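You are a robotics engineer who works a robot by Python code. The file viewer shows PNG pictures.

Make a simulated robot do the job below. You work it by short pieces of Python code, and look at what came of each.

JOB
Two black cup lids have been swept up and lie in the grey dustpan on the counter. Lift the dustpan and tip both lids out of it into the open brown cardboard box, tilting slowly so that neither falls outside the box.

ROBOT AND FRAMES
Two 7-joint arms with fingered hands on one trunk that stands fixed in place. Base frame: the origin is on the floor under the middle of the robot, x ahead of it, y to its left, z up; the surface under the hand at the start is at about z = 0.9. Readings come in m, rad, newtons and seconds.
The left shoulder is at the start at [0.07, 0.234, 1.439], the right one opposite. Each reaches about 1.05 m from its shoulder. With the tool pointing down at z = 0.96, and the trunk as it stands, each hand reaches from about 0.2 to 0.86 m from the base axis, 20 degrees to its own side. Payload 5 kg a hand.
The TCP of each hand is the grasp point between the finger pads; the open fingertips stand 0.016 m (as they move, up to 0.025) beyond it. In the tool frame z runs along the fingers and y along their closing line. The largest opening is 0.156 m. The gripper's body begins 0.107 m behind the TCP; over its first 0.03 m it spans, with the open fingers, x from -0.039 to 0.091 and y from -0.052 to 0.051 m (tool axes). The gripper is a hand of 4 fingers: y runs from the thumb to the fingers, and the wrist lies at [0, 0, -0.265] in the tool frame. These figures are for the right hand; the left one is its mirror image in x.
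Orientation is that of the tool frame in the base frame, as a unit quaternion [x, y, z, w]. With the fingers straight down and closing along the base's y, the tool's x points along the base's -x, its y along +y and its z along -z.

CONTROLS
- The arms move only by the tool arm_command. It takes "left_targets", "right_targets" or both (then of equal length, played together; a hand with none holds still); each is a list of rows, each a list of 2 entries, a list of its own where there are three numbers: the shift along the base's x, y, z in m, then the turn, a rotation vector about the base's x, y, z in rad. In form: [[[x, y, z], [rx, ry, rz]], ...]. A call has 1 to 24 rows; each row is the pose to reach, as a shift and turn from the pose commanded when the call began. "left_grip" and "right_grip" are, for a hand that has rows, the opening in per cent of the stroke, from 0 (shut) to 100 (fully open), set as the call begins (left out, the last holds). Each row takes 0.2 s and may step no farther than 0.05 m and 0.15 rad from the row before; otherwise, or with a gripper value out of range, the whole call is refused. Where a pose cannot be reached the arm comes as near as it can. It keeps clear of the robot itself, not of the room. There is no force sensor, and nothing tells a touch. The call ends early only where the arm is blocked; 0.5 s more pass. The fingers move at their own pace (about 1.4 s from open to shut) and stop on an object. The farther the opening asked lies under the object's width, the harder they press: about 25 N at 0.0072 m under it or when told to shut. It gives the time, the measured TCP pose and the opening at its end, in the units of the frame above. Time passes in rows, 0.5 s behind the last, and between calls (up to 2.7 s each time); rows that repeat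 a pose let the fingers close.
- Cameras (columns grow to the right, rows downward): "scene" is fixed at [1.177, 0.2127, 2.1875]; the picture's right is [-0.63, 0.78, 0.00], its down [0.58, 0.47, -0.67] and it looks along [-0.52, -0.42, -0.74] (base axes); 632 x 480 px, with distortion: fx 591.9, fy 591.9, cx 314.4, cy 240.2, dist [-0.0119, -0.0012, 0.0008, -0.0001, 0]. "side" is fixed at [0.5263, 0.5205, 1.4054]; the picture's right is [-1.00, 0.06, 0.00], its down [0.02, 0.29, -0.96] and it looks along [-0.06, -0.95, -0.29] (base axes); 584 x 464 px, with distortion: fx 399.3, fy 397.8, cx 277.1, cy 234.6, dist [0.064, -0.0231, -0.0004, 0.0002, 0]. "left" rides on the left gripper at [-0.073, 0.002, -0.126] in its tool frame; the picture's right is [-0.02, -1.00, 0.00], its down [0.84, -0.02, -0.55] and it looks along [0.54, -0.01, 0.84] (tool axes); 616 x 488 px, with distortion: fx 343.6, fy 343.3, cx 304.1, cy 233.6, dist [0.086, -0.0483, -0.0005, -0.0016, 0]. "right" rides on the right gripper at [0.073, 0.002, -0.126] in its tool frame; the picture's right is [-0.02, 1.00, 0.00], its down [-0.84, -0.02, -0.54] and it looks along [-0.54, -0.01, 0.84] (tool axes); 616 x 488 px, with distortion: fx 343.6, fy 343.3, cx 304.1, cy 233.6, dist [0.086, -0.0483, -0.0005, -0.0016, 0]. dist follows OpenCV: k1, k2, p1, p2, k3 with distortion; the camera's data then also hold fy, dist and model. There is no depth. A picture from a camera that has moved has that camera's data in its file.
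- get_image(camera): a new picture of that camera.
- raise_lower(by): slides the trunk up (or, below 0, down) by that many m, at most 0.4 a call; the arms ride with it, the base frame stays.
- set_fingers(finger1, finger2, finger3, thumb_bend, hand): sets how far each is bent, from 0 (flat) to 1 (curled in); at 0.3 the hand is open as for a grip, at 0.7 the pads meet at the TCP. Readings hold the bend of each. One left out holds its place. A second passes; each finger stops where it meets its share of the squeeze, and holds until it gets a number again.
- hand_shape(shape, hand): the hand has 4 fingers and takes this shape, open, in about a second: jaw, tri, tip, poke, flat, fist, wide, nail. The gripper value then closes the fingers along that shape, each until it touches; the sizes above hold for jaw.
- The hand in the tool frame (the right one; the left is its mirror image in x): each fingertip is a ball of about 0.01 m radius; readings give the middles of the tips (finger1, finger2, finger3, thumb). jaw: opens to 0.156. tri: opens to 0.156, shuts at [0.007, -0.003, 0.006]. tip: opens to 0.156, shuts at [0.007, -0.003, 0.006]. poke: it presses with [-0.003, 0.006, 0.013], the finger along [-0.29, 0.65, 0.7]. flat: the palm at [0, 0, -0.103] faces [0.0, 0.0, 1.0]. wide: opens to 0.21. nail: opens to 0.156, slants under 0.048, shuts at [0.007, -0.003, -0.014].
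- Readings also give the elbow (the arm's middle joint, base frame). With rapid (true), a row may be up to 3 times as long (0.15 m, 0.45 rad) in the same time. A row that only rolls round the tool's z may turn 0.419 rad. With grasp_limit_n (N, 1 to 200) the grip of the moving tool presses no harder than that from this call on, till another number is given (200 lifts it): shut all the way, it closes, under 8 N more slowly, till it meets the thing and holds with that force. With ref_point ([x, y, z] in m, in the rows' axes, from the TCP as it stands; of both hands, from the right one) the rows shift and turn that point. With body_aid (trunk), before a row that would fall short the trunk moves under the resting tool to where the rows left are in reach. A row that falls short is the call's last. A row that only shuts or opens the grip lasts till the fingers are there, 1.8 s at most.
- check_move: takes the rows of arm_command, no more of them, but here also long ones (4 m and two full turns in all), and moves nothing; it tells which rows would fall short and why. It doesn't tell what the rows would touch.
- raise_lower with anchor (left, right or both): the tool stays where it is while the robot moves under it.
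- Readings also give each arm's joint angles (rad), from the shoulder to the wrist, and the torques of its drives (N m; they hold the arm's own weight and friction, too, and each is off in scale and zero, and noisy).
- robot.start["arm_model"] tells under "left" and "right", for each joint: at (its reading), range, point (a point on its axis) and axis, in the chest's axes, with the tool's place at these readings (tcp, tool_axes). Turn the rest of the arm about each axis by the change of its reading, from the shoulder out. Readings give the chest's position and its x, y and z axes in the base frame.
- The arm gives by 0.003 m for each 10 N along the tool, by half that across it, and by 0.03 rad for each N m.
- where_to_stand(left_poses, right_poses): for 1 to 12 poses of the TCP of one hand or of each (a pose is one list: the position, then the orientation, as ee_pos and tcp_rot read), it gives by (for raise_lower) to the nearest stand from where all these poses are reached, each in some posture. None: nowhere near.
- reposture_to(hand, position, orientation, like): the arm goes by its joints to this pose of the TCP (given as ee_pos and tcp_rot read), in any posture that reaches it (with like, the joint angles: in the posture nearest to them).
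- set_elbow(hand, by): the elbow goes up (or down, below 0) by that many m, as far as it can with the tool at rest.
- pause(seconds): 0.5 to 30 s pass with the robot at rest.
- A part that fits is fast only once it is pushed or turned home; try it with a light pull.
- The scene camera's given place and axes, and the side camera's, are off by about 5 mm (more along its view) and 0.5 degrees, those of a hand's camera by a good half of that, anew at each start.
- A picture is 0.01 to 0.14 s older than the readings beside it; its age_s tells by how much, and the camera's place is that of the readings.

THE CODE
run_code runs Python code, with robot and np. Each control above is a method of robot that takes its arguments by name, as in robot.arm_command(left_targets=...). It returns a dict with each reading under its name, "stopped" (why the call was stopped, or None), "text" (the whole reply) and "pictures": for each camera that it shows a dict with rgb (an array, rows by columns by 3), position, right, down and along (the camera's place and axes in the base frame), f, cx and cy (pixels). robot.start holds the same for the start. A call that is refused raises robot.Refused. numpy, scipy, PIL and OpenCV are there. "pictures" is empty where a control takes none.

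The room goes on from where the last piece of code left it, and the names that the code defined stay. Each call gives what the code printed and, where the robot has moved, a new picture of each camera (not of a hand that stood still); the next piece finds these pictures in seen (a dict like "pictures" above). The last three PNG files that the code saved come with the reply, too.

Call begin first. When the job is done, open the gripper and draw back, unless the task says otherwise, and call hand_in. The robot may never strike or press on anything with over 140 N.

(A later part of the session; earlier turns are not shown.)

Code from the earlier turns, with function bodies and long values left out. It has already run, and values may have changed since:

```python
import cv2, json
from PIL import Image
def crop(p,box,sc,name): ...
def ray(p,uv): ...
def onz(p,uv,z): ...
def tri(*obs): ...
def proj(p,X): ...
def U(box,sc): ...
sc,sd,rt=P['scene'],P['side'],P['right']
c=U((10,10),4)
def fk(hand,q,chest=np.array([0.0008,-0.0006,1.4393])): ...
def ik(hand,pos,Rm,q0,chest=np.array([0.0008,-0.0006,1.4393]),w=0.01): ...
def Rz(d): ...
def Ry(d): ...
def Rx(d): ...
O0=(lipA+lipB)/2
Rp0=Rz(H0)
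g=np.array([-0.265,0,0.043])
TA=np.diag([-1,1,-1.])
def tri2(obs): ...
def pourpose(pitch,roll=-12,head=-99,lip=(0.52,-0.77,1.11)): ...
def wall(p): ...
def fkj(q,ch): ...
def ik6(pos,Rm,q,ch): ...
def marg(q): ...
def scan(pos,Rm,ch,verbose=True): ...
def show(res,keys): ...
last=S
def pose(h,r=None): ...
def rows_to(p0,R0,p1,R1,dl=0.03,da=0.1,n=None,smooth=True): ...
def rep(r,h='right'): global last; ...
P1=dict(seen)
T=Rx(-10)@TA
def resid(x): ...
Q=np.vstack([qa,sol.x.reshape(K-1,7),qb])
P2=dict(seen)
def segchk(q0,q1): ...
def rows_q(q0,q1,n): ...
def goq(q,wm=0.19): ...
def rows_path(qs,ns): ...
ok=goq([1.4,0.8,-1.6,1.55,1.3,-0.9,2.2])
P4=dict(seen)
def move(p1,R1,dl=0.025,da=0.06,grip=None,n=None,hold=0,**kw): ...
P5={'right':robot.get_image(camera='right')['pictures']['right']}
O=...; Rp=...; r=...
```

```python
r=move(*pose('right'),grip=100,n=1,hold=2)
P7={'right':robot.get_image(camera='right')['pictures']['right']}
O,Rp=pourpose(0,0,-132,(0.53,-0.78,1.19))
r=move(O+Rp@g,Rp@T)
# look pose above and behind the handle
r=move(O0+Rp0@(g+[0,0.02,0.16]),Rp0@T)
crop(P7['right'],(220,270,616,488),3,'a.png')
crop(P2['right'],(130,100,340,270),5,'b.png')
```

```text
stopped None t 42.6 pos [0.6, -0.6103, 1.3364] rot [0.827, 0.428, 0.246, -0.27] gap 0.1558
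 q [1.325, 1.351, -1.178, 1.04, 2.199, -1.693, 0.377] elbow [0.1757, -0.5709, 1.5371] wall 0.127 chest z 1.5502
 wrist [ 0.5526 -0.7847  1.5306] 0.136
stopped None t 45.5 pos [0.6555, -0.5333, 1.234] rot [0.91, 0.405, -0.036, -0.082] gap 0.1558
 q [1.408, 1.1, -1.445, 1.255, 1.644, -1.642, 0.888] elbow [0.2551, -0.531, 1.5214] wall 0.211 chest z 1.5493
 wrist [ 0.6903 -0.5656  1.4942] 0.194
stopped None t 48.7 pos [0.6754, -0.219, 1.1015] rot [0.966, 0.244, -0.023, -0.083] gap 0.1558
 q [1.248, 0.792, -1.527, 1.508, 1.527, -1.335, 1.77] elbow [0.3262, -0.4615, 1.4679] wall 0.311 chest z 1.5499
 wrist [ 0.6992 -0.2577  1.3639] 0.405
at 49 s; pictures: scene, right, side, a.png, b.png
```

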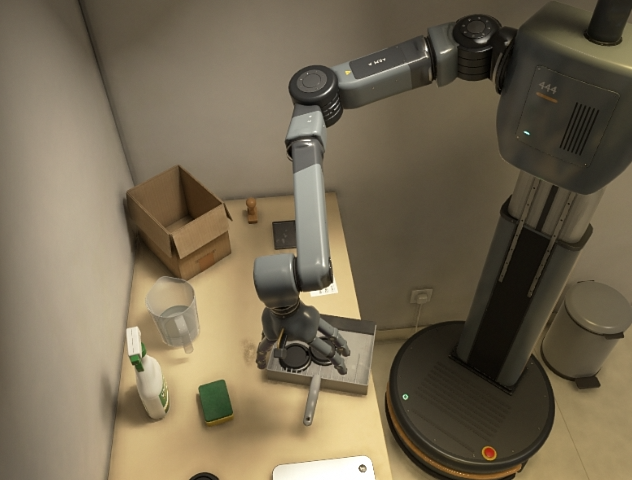

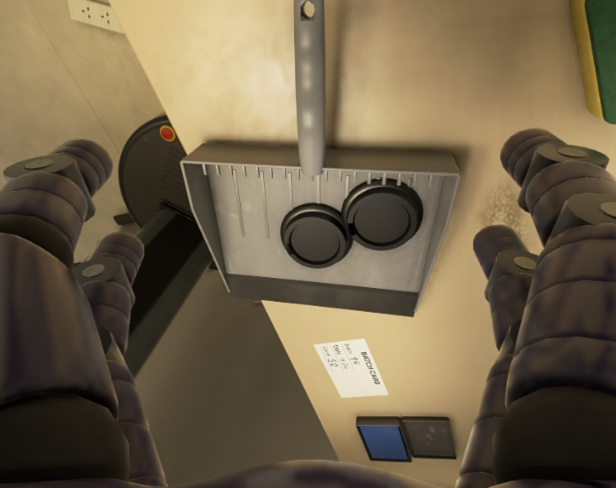

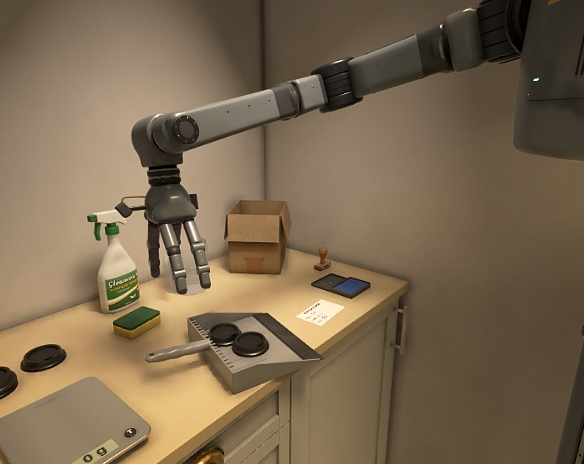

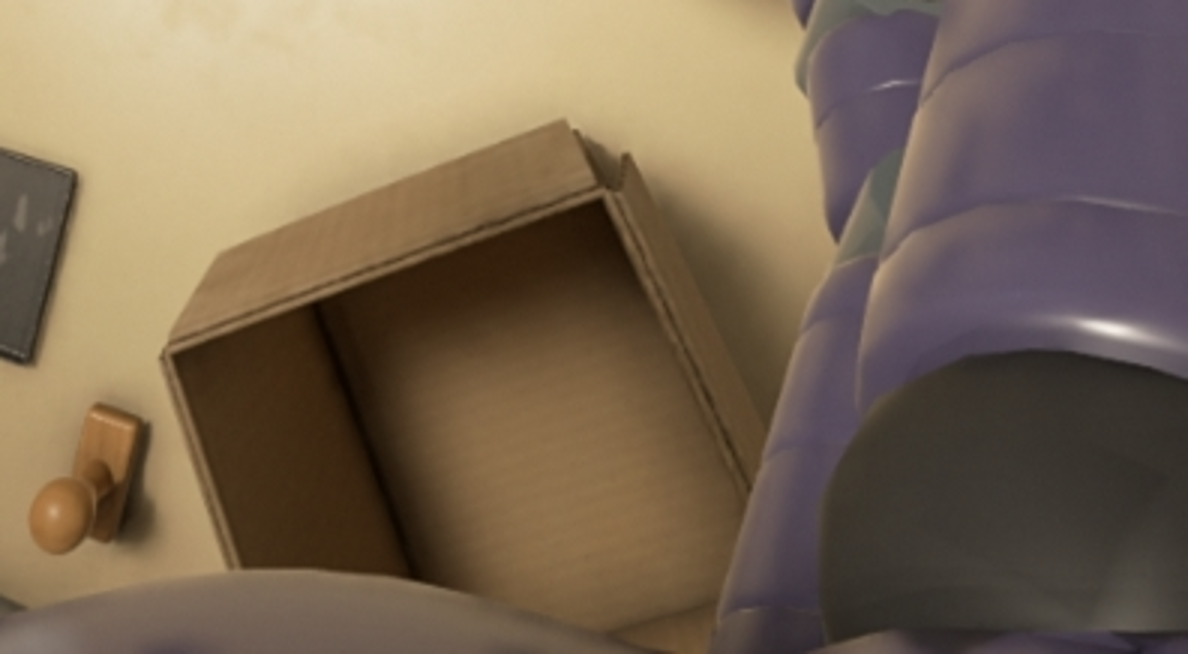

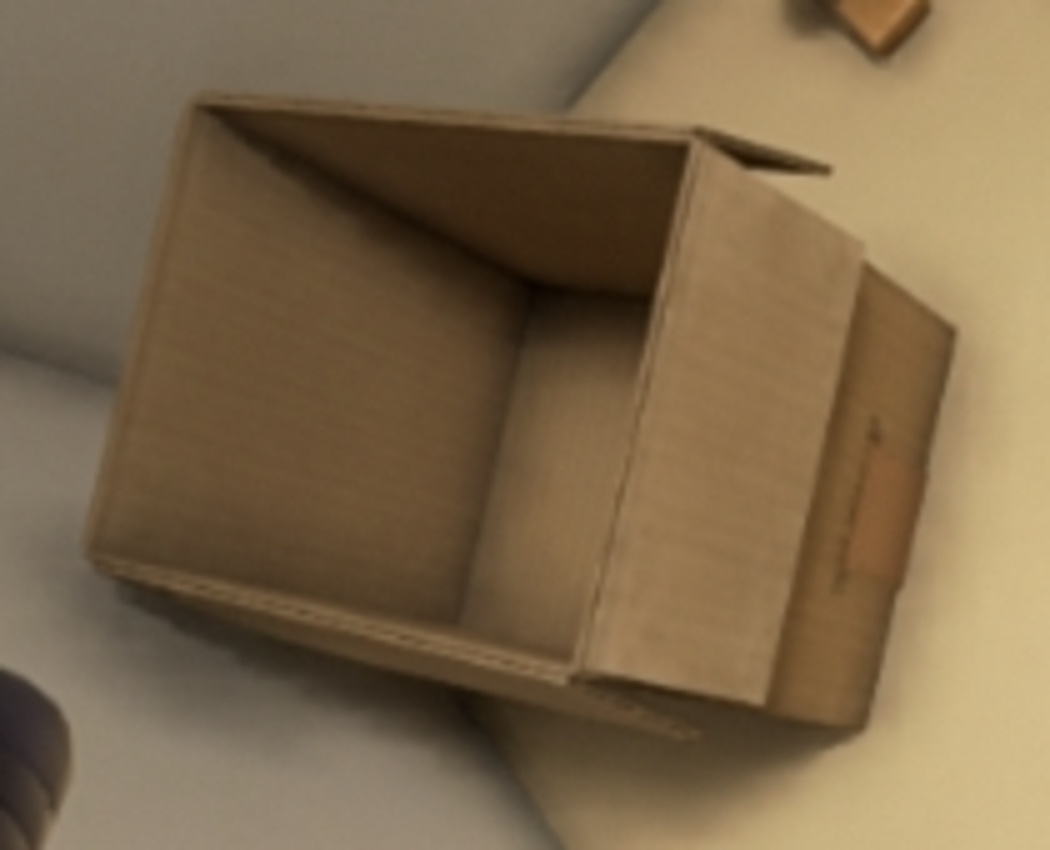

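```python
P8=dict(seen)
u7=U((220,270),3);u2=U((130,100),5)
r7=P7['right'];r2=P2['right'];r8=P8['right'];r4=P4['right'];r1=P1['right']
BX={}
for k,v in {'n+':((rt,c(873,795)),(r2,u2(573,672)),(r7,u7(606,192))),'n-':((rt,c(879,308)),(r2,u2(694,138)),(r7,u7(168,351))),'f-':((rt,c(84,184)),(r2,u2(194,101)),(P5['right'],(371,465)))}.items():
    BX[k],e=tri(*v);print(k,BX[k],e)
BX['f+']=onz(r2,u2(91,556),1.1);print(BX['f+'])
crop(r8,(170,0,470,330),3,'a.png')
crop(r1,(380,60,520,190),6,'b.png')
crop(P8['side'],(135,325,235,385),10,'c.png')
```

```text
n+ [ 0.6071 -0.7129  1.0969] [0.0019 0.0024 0.004 ]
n- [ 0.4433 -0.686   1.0975] [0.0016 0.0027 0.0041]
f- [ 0.407  -0.9015  1.0956] [0.0022 0.0017 0.0023]
[ 0.571  -0.9227  1.1   ]
at 49 s; pictures: a.png, b.png, c.png
```

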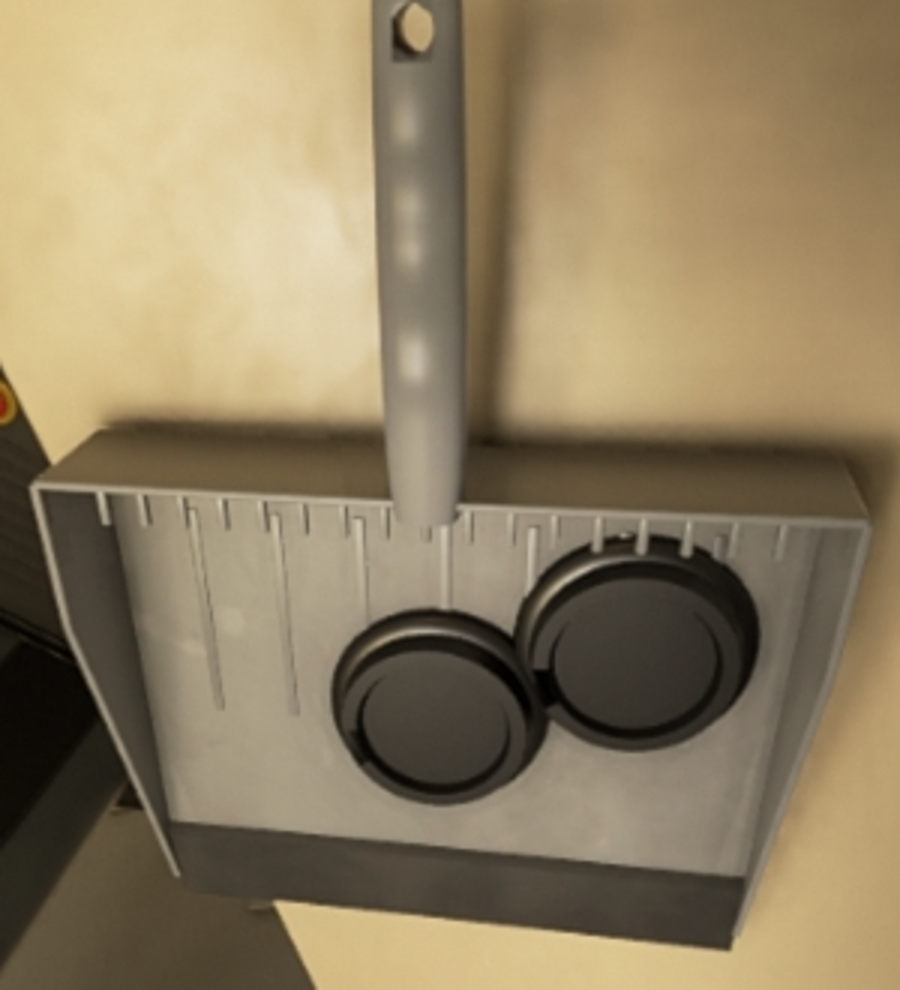

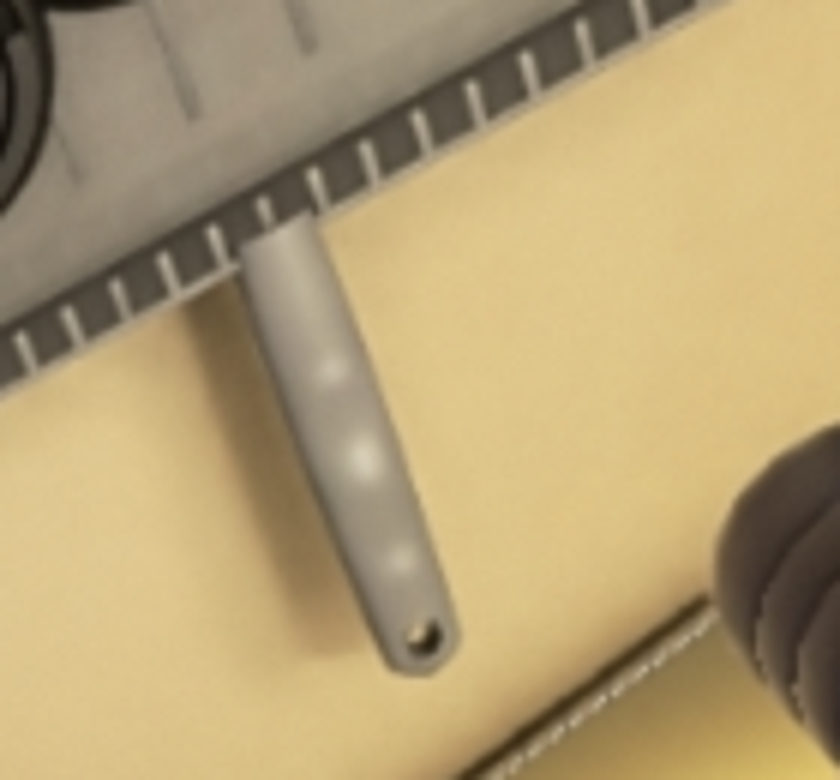

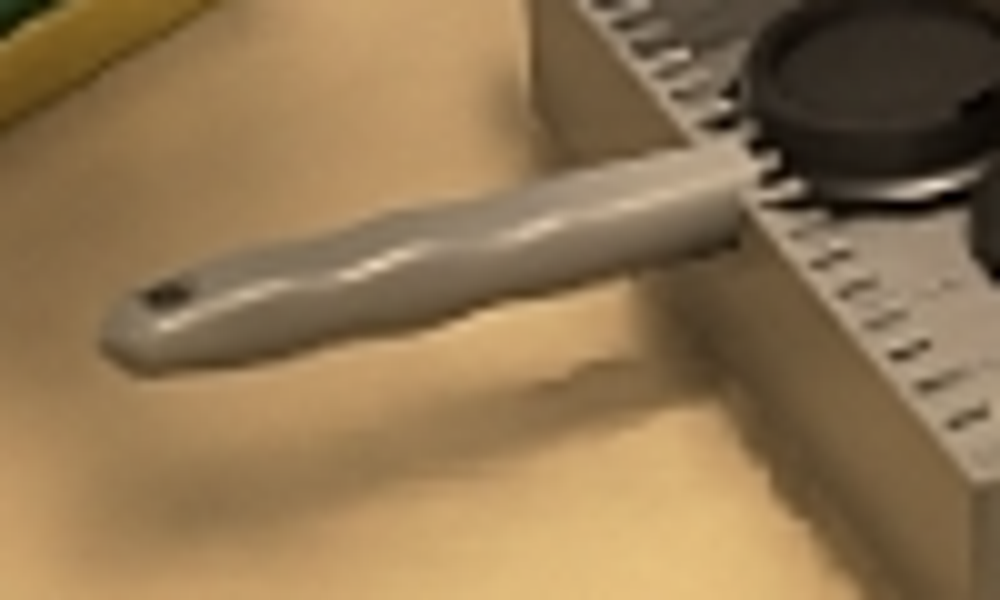

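```python
u8=U((170,0),3);u1=U((380,60),6);us=U((135,325),10);c0=U((390,0),4)
def pf(x): return Rp0.T@(np.array(x)-O0)
for k,v in {'backA':((r8,u8(869,522)),(r1,(351,139)),(r4,(424,72))),'backB':((r8,u8(33,486)),(r1,(513,49)),(r4,(216,73))),
 'lipA':((r8,u8(732,949)),(r4,(396,221)),(rt,c0(51,372))),'hole':((r8,u8(413,32)),(r1,u1(424,637)),(sd,us(168,295))),'hole2':((r8,u8(413,32)),(r1,u1(424,637))),'hbase':((r8,u8(427,521)),(r1,u1(276,228)))}.items():
    x,e=tri(*v);print(k,x,pf(x),e)
# handle silhouettes: side camera rays cut with the pan's middle plane
def onplane(p,uv,y=0.0):
    o,d=ray(p,uv);o=pf(o);d=Rp0.T@d;return o+d*(y-o[1])/d[1],d
for top,bot in (((200,268),(215,367)),((400,212),(420,327)),((600,168),(620,276))):
    A_,d=onplane(sd,us(*top));B_,_=onplane(sd,us(*bot));print(A_,B_,(A_+B_)/2,d)
for l,r_,z in (((373,100),(465,100),.946),((379,250),(466,250),.942),((384,400),(465,400),.938)):
    A_=pf(onz(r8,u8(*l),z));B_=pf(onz(r8,u8(*r_),z));print(A_,B_,(A_+B_)/2,np.linalg.norm(A_-B_))
for l,r_,z in (((345,575),(436,545),.946),((295,440),(388,410),.942),((258,330),(343,300),.938)):
    A_=pf(onz(r1,u1(*l),z));B_=pf(onz(r1,u1(*r_),z));print(A_,B_,(A_+B_)/2,np.linalg.norm(A_-B_))
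for l,r_ in (((333,697),(548,706)),((519,640),(758,645))):
    A_=pf(onz(r8,u8(*l),.906));B_=pf(onz(r8,u8(*r_),.906));print('lid',(A_+B_)/2,np.linalg.norm(A_-B_))
```

```text
backA [ 0.6849 -0.3274  0.9363] [-0.2168  0.1196  0.0363] [0.0024 0.0024 0.0034]
backB [ 0.5673 -0.1111  0.936 ] [-0.2163 -0.1266  0.036 ] [0.0022 0.0013 0.0032]
lipA [ 0.4951 -0.4292  0.8921] [-0.0015  0.1188 -0.0079] [0.0005 0.0007 0.0004]
hole [ 0.7265 -0.1682  0.9571] [-0.3292 -0.0006  0.0571] [0.0015 0.0022 0.0013]
hole2 [ 0.727  -0.1663  0.9503] [-0.3306 -0.002   0.0503] [0.0001 0.0001]
hbase [ 0.6231 -0.2223  0.9432] [-0.2125 -0.0022  0.0432] [0.0006 0.0006]
[-0.3234  0.      0.0618] [-0.3223  0.      0.0394] [-0.3228  0.      0.0506] [ 0.1866  0.8304 -0.525 ]
[-0.2843  0.      0.0607] [-0.2821  0.      0.0337] [-0.2832  0.      0.0472] [ 0.2304  0.8219 -0.521 ]
[-0.2432  0.      0.0567] [-0.2404  0.      0.0305] [-0.2418  0.      0.0436] [ 0.2745  0.8101 -0.5181]
[-0.3178 -0.0126  0.046 ] [-0.3175  0.0091  0.046 ] [-0.3176 -0.0017  0.046 ] 0.02164135352941349
[-0.2852 -0.0133  0.042 ] [-0.2854  0.0091  0.042 ] [-0.2853 -0.0021  0.042 ] 0.022401091133641995
[-0.246  -0.0142  0.038 ] [-0.2467  0.0088  0.038 ] [-0.2464 -0.0027  0.038 ] 0.022970193112154615
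[-0.3053  0.0101  0.046 ] [-0.3093 -0.0129  0.046 ] [-0.3073 -0.0014  0.046 ] 0.02334467145418027
[-0.2654  0.0094  0.042 ] [-0.27   -0.0134  0.042 ] [-0.2677 -0.002   0.042 ] 0.023245612754949185
[-0.2355  0.0079  0.038 ] [-0.2393 -0.0127  0.038 ] [-0.2374 -0.0024  0.038 ] 0.020940019800452556
lid [-0.1248 -0.0041  0.006 ] 0.08078943430016342
lid [-0.155   0.0645  0.006 ] 0.07973143461020026
at 49 s; pictures: none, as the robot has not moved
```

```python
T=Ry(4)@Rx(-10)@TA
Rg=Rp0@T
hc=np.array([-0.266,-0.002,0.041])   # handle axis point in pan frame
pg=O0+Rp0@hc-Rg@np.array([0,0,0.007])
r=move(pg-Rg@np.array([0,0,0.05]),Rg,dl=0.012,grip=36,hold=2)
print(r['right_fingertips'])
def tips(r=None):
    r=r or last;p,Rm=pose('right',r);return p+np.array(r['right_fingertips'])@Rm.T
def overlay(p,box,sc_,name,pts=(),lines=(),circles=()):
    im=Image.fromarray(p['rgb']).crop(box);im=np.array(im.resize((im.width*sc_,im.height*sc_),Image.BICUBIC))
    f=lambda X:((proj(p,X)-np.array(box[:2])+.5)*sc_-.5)
    for X in pts:
        u=f(X)[0];cv2.drawMarker(im,(int(round(u[0])),int(round(u[1]))),(255,0,0),cv2.MARKER_CROSS,12,1)
    for L in lines:
        L=np.array(L);D=np.vstack([np.linspace(L[i],L[i+1],8) for i in range(len(L)-1)])
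        cv2.polylines(im,[f(D).round().astype(np.int32)],False,(0,255,0),1)
    for X,rad in circles:
        u=f(X)[0];rr=rad*p['f']/((X-p['position'])@p['along'])*sc_;cv2.circle(im,(int(round(u[0])),int(round(u[1]))),int(round(rr)),(255,0,0),1)
    Image.fromarray(im).save(name)
P9={k:robot.get_image(camera=k)['pictures'][k] for k in ('side','right','scene')}
axis=[O0+Rp0@np.array([x,-0.002,0.041-(x+0.266)*0.087]) for x in (-0.217,-0.34)]
overlay(P9['side'],(135,285,245,385),9,'a.png',circles=[(t,0.01) for t in tips()],lines=[axis])
overlay(P9['right'],(150,0,460,310),3,'b.png',circles=[(t,0.01) for t in tips()],lines=[axis])
overlay(P9['scene'],(265,350,365,440),9,'c.png',circles=[(t,0.01) for t in tips()],lines=[axis])
```

```text
stopped None t 51.0 pos [0.6746, -0.2093, 0.9985] rot [0.964, 0.248, 0.017, -0.091] gap 0.0557
 q [1.129, 0.738, -1.597, 1.417, 1.449, -1.096, 1.735] elbow [0.3252, -0.446, 1.428] wall 0.321 chest z 1.548
 wrist [ 0.6768 -0.2574  1.2572] 0.421
[[0.0214, 0.0371, 0.0068], [-0.0218, 0.0381, 0.0064], [-0.022, -0.0372, 0.0059], [0.0224, -0.0384, 0.006]]
at 51 s; pictures: scene, right, side, a.png, b.png, c.png
```

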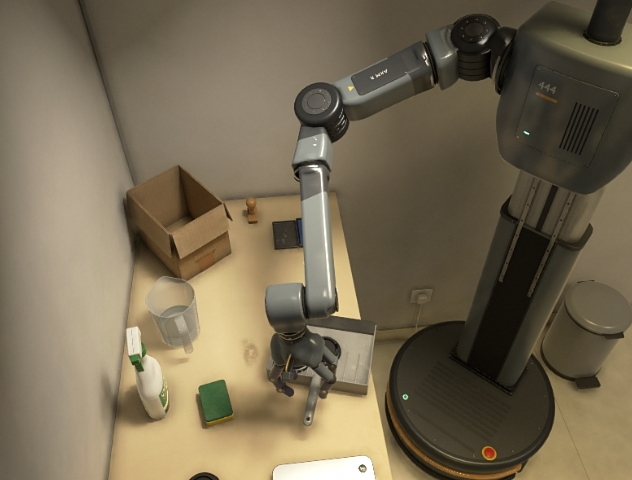

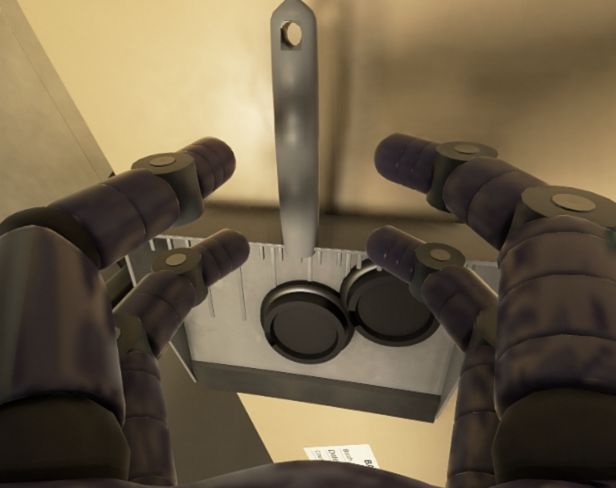

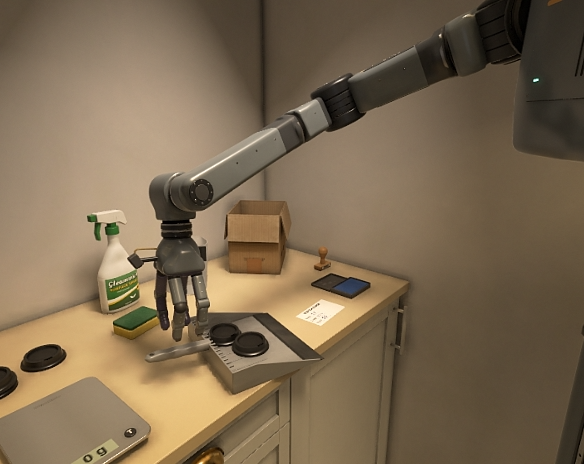

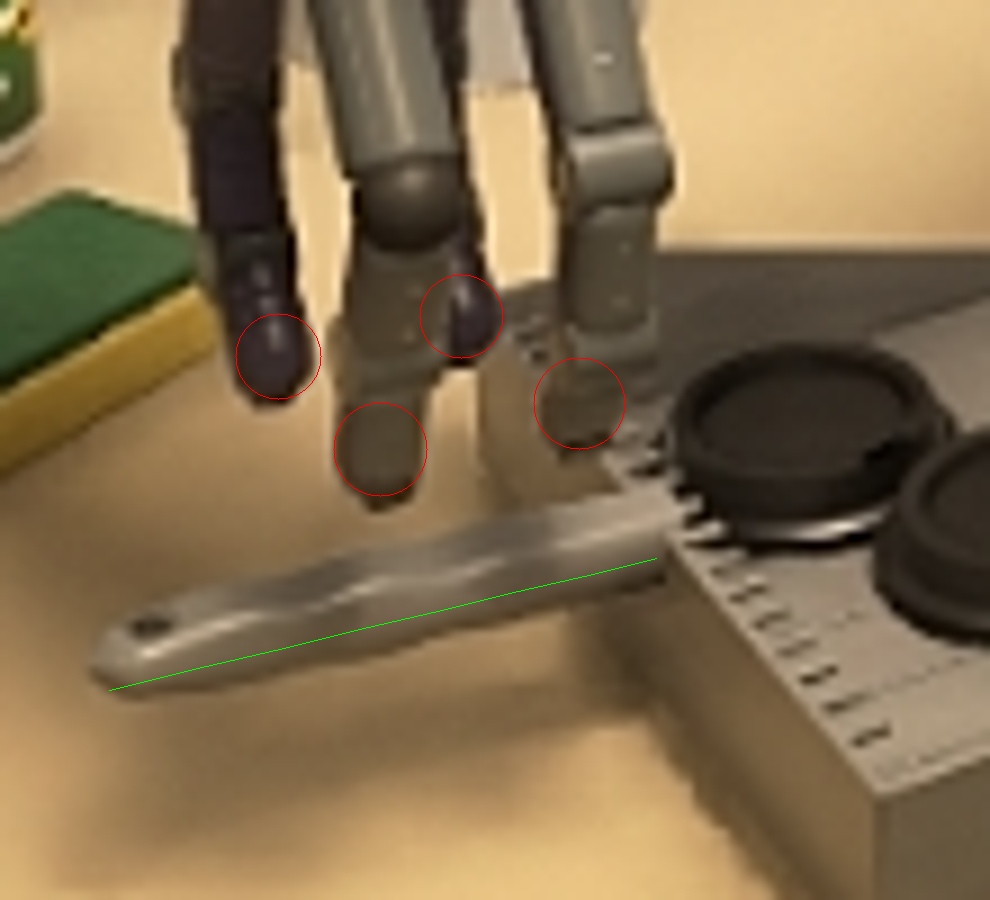

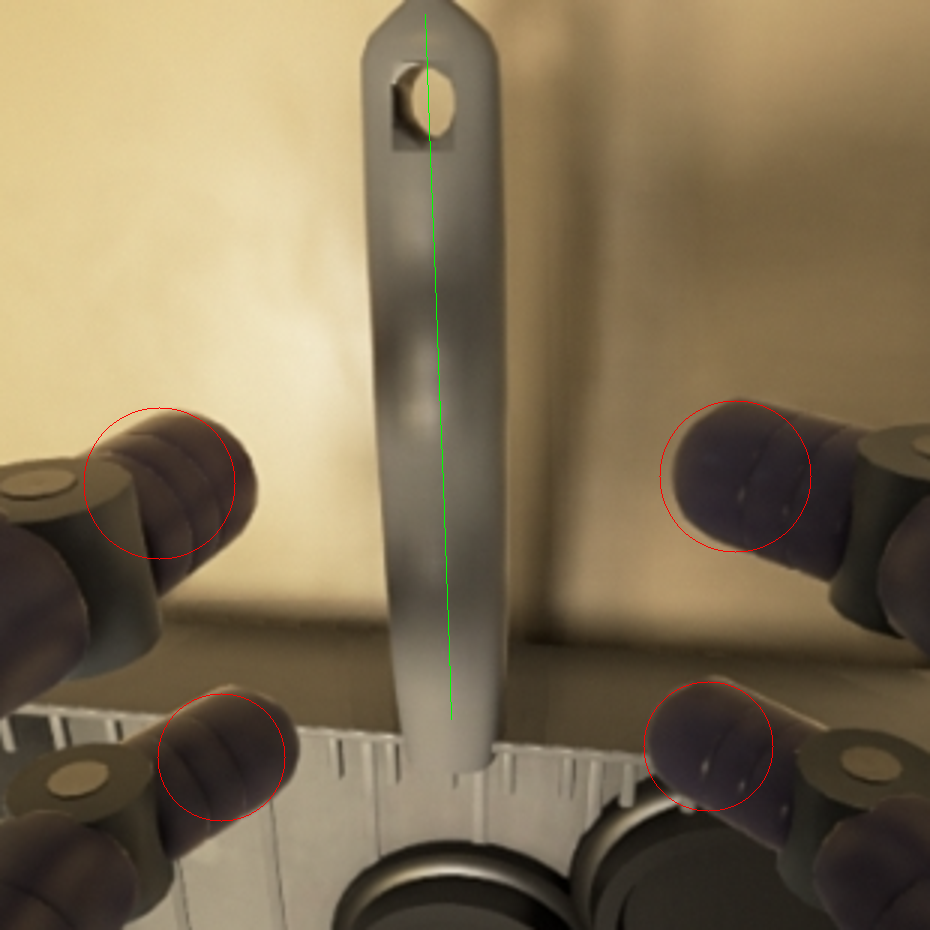

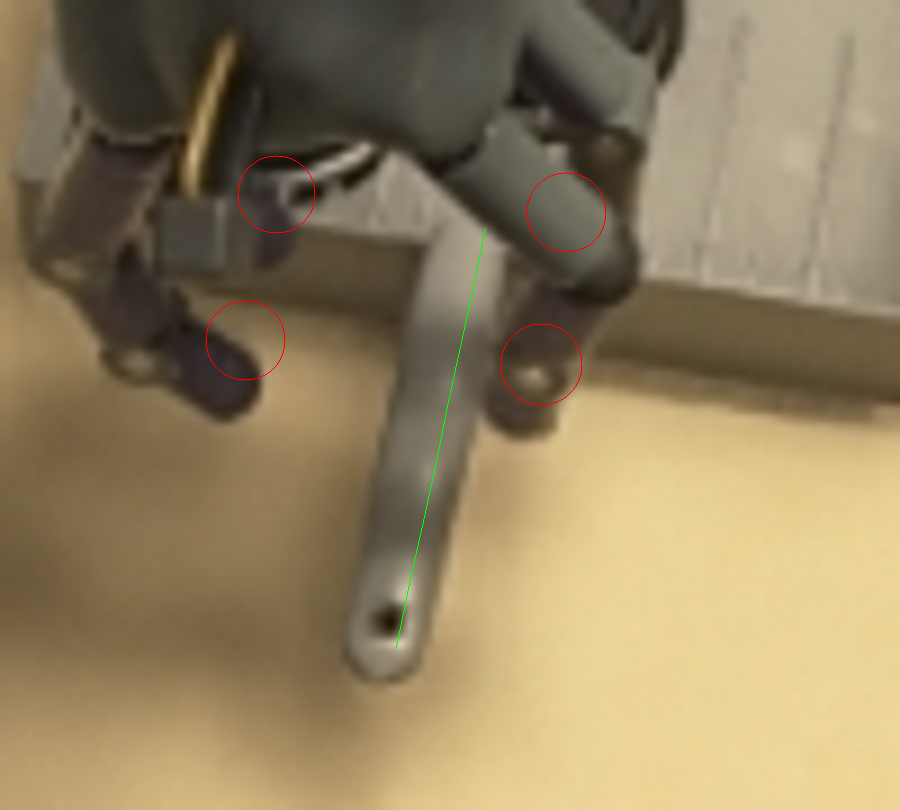

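```python
hc=np.array([-0.266,-0.003,0.0475])
pg=O0+Rp0@hc-Rg@np.array([0,0,0.007])
r=move(pg,Rg,dl=0.008,hold=1)
print(pg,pf(tips().mean(0)))
P10={k:robot.get_image(camera=k)['pictures'][k] for k in ('side','right','scene')}
tp=tips();mid=[(tp[0]+tp[3])/2,(tp[1]+tp[2])/2]
overlay(P10['side'],(135,295,245,385),9,'a.png',circles=[(t,0.01) for t in tp],pts=mid)
overlay(P10['right'],(150,0,460,310),3,'b.png',circles=[(t,0.01) for t in tp],pts=mid)
```

```text
stopped None t 52.7 pos [0.6692, -0.1973, 0.952] rot [0.964, 0.248, 0.01, -0.095] gap 0.0557
 q [1.07, 0.667, -1.6, 1.325, 1.435, -1.054, 1.716] elbow [0.3285, -0.4279, 1.4049] wall 0.336 chest z 1.548
 wrist [ 0.6747 -0.2447  1.2133] 0.432
[ 0.6699 -0.1974  0.9544] [-0.2657 -0.0035  0.0463]
at 53 s; pictures: scene, right, side, a.png, b.png
```

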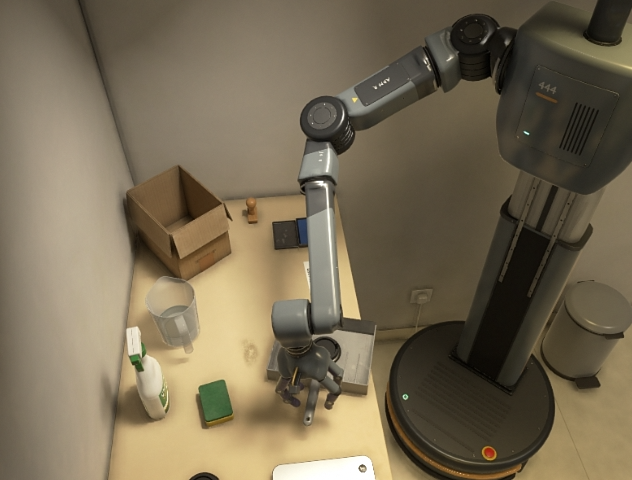

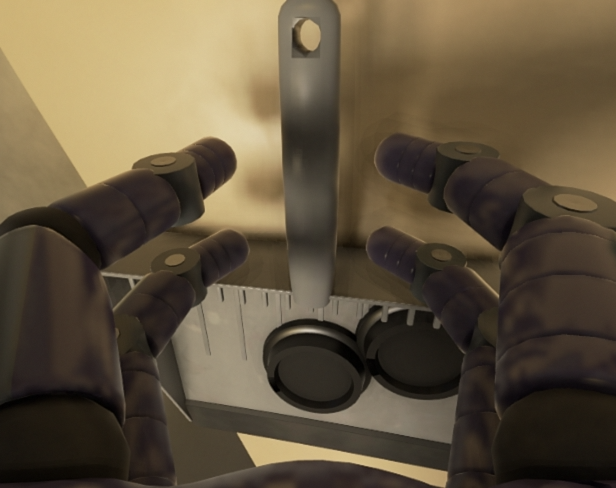

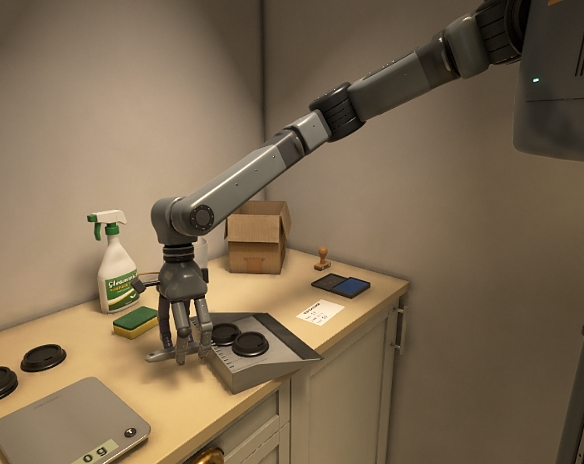

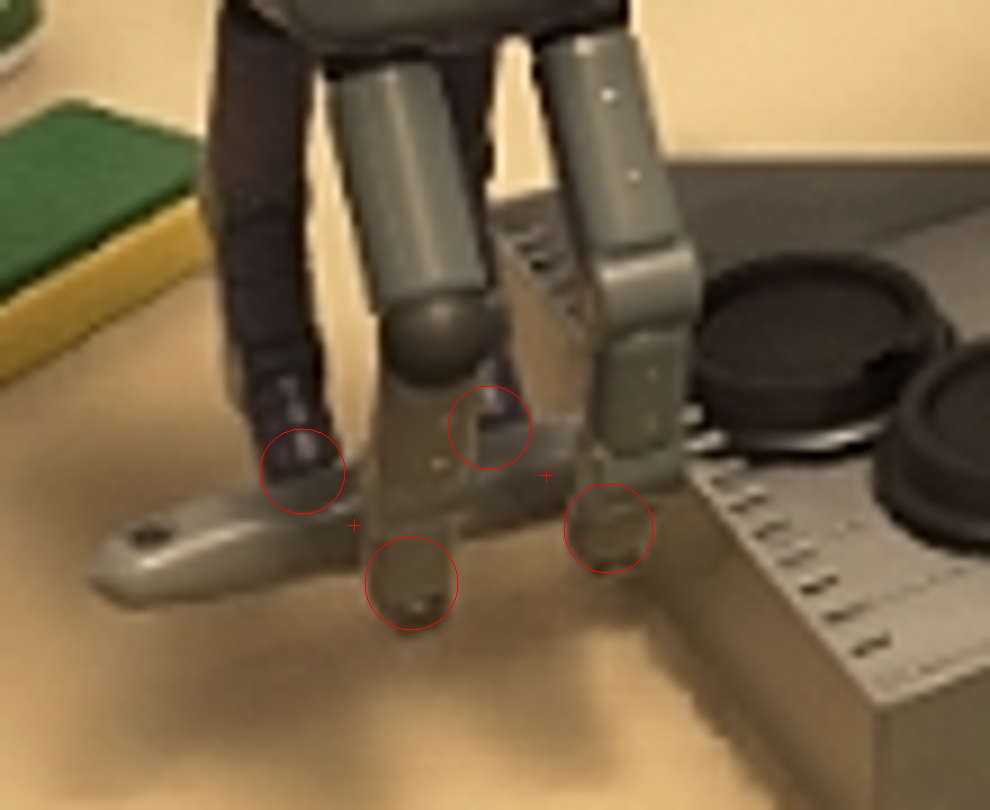

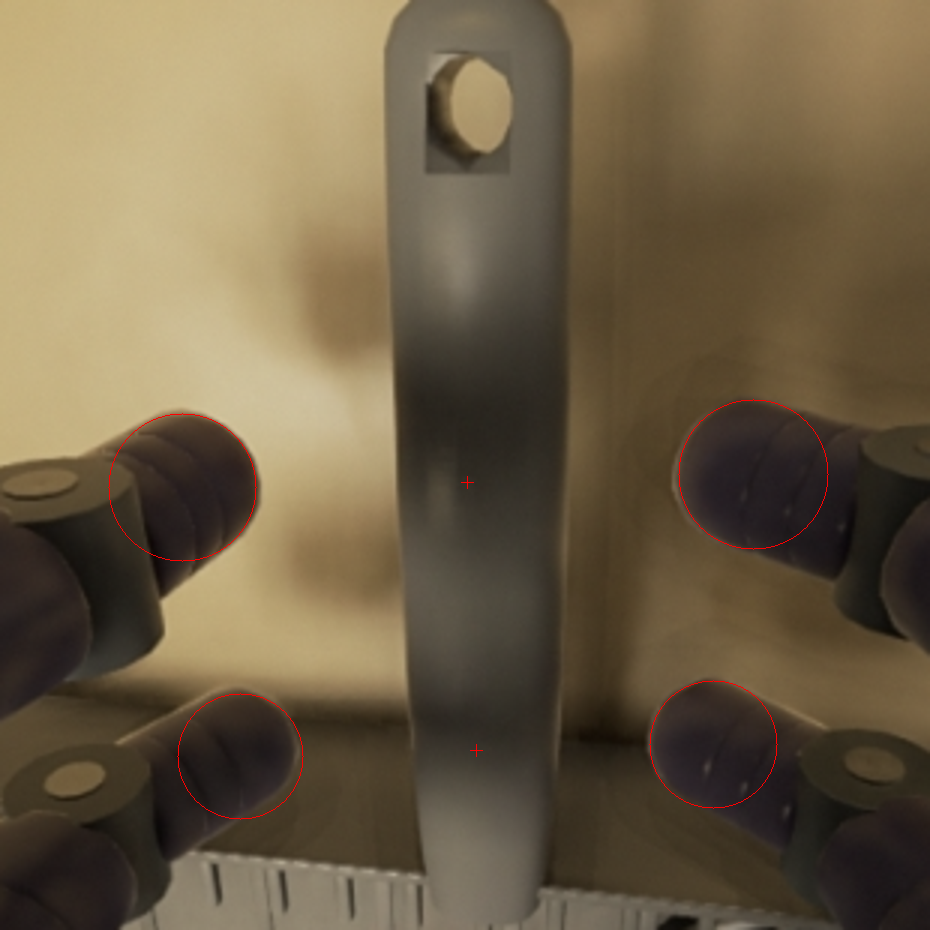

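```python
def cmd(d=(0,0,0),rv=(0,0,0),n=1,hold=0,**kw):
    rows=[[(np.array(d)*s).tolist(),(np.array(rv)*s).tolist()] for s in np.arange(1,n+1)/n];rows+=[rows[-1]]*hold
    r=robot.arm_command(right_targets=rows,**kw);rep(r);return r
r=cmd(Rg@np.array([0,0.002,0.001]),hold=1,right_grip=22)
r=cmd(hold=4,right_grip=0)
print(r['right_fingertips'],r['right_bend'])
G0=pose('right')
```

```text
stopped None t 53.5 pos [0.6702, -0.198, 0.9523] rot [0.964, 0.248, 0.01, -0.095] gap 0.0363
 q [1.07, 0.665, -1.6, 1.316, 1.435, -1.052, 1.71] elbow [0.3298, -0.4246, 1.4026] wall 0.34 chest z 1.548
stopped None t 55.0 pos [0.6704, -0.1981, 0.9518] rot [0.964, 0.248, 0.011, -0.093] gap 0.0262
 q [1.068, 0.665, -1.602, 1.318, 1.431, -1.051, 1.716] elbow [0.3329, -0.4253, 1.4046] wall 0.341 chest z 1.548
[[0.0222, 0.017, 0.0044], [-0.0215, 0.0165, 0.0038], [-0.0214, -0.0185, 0.0034], [0.0217, -0.0184, 0.0035]] [0.67, 0.67, 0.66, 0.64]
at 55 s; pictures: scene, right, side
```

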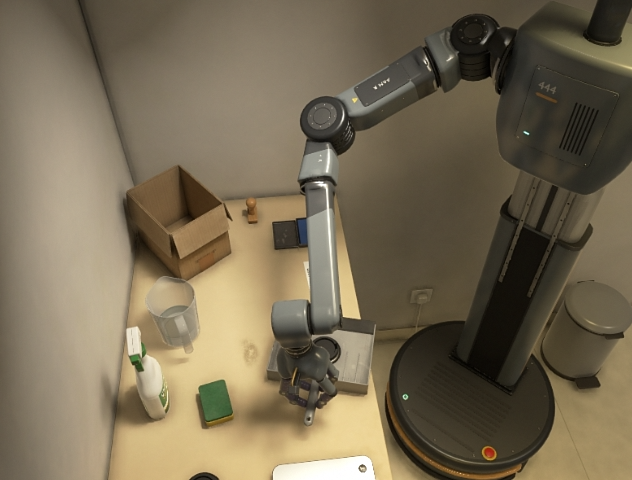

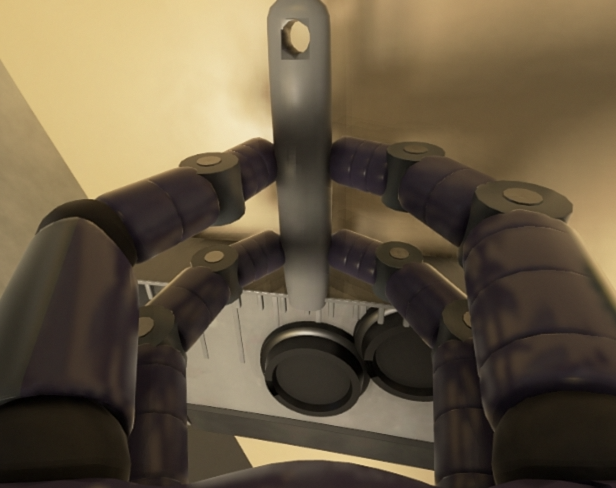

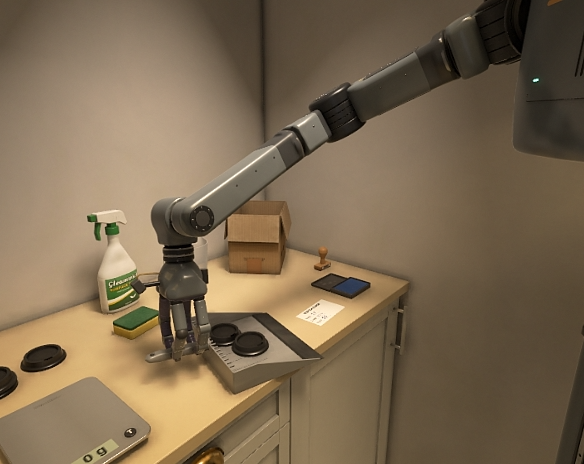

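```python
P11=dict(seen)
r=cmd((0,0,0.025),n=6,hold=1)
print(r['right_fingertips'],r['right_bend'])
def snap(): return {k:robot.get_image(camera=k)['pictures'][k] for k in ('side','right','scene')}
P12=snap()
# pan model in its own frame
PAN=[[(0,-.122,0),(0,.119,0),(-.215,.119,0),(-.215,-.122,0),(0,-.122,0)],[(0,.119,0),(-.14,.119,.044),(-.215,.119,.044),(-.215,-.122,.044),(-.14,-.122,.044),(0,-.122,0)]]
Rtp=G0[1].T@Rp0; ttp=G0[1].T@(O0-G0[0])   # pan frame in the tool frame
def panpose(r=None):
    p,Rm=pose('right',r);return p+Rm@ttp,Rm@Rtp
def panlines(O,Rp): return [np.array(L)@Rp.T+O for L in PAN]
overlay(P12['side'],(130,280,340,410),5,'a.png',lines=panlines(*panpose()))
overlay(P11['side'],(130,280,340,410),5,'b.png',lines=panlines(O0,Rp0))
```

```text
stopped None t 56.5 pos [0.6694, -0.1976, 0.9761] rot [0.964, 0.248, 0.01, -0.096] gap 0.0262
 q [1.1, 0.698, -1.599, 1.374, 1.447, -1.079, 1.731] elbow [0.3286, -0.432, 1.4168] wall 0.333 chest z 1.5495
[[0.0222, 0.017, 0.0044], [-0.0215, 0.0165, 0.0038], [-0.0214, -0.0185, 0.0034], [0.0223, -0.0181, 0.0046]] [0.67, 0.67, 0.67, 0.64]
at 57 s; pictures: scene, right, side, a.png, b.png
```

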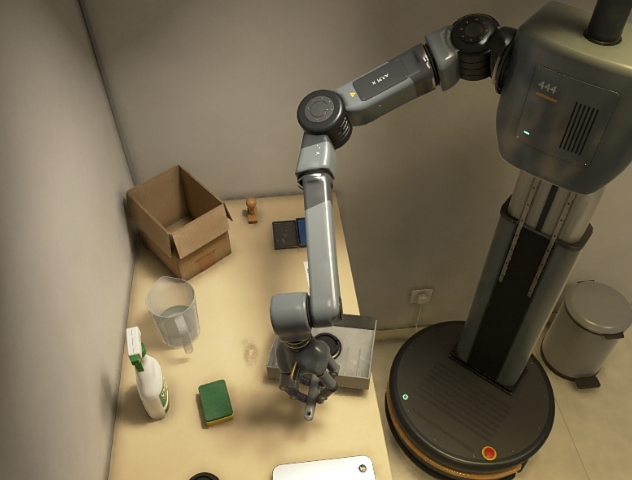

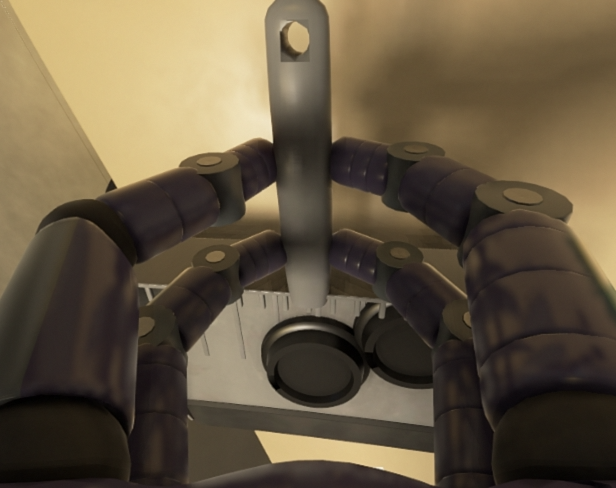

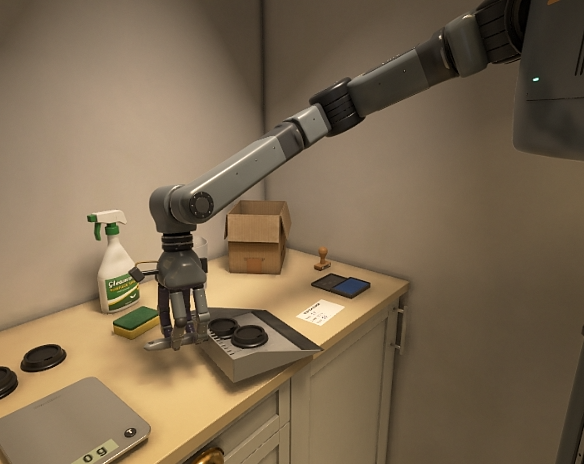

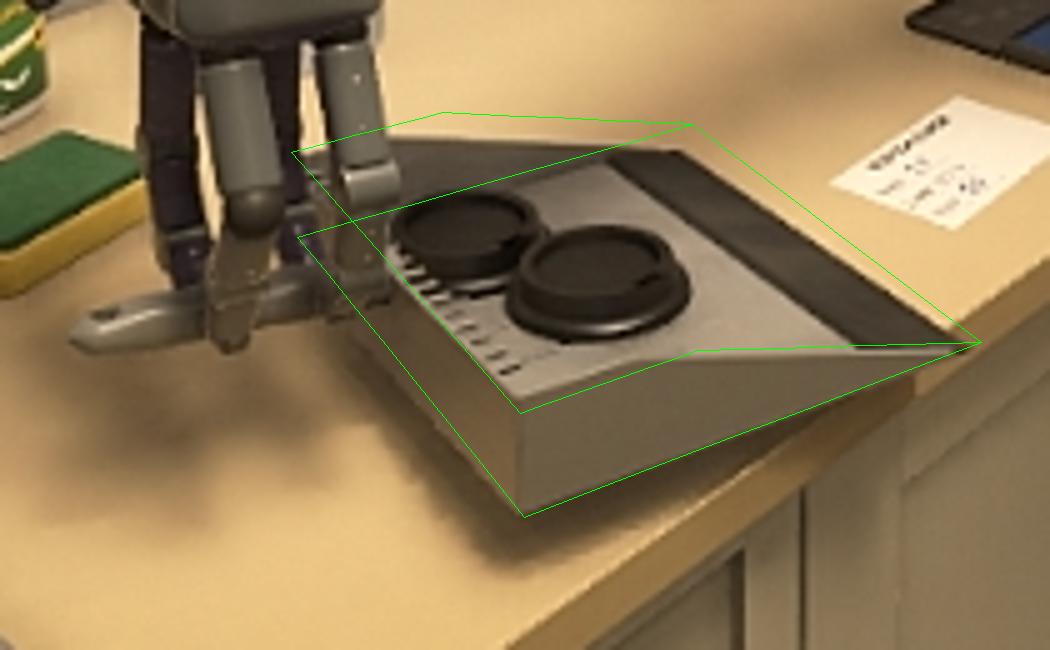

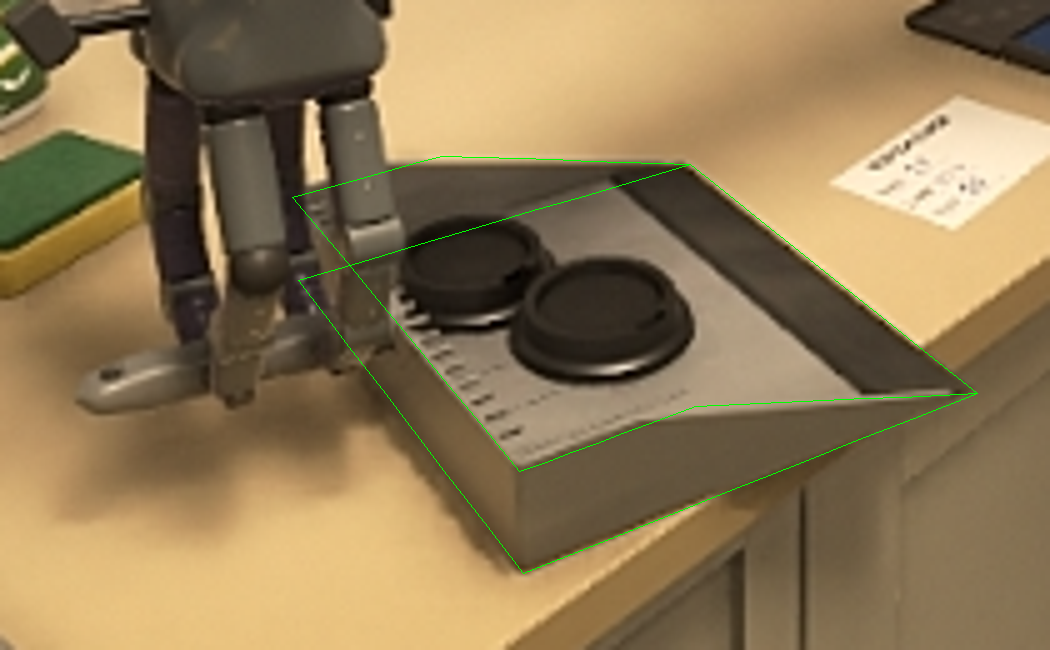

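```python
r=cmd((0,0,0.03),n=6,hold=1)
P13=snap()
r=robot.pause(seconds=3);rep(r)
P14=snap()
overlay(P14['side'],(130,270,340,400),5,'a.png',lines=panlines(*panpose()))
im=np.hstack([Pq['right']['rgb'][270:470,170:450] for Pq in (P11,P12,P13,P14)]);Image.fromarray(im).resize((im.shape[1]*3//2,300),Image.BICUBIC).save('b.png')
```

```text
stopped None t 58.0 pos [0.671, -0.1973, 1.0051] rot [0.964, 0.248, 0.01, -0.096] gap 0.0262
 q [1.127, 0.731, -1.578, 1.435, 1.449, -1.124, 1.754] elbow [0.3253, -0.445, 1.4282] wall 0.322 chest z 1.5495
stopped None t 61.0 pos [0.6709, -0.1978, 1.005] rot [0.964, 0.247, 0.01, -0.096] gap 0.0262
 q [1.127, 0.733, -1.576, 1.435, 1.45, -1.126, 1.754] elbow [0.3253, -0.445, 1.4282] wall 0.322 chest z 1.5495
at 61 s; pictures: scene, right, side, a.png, b.png
```

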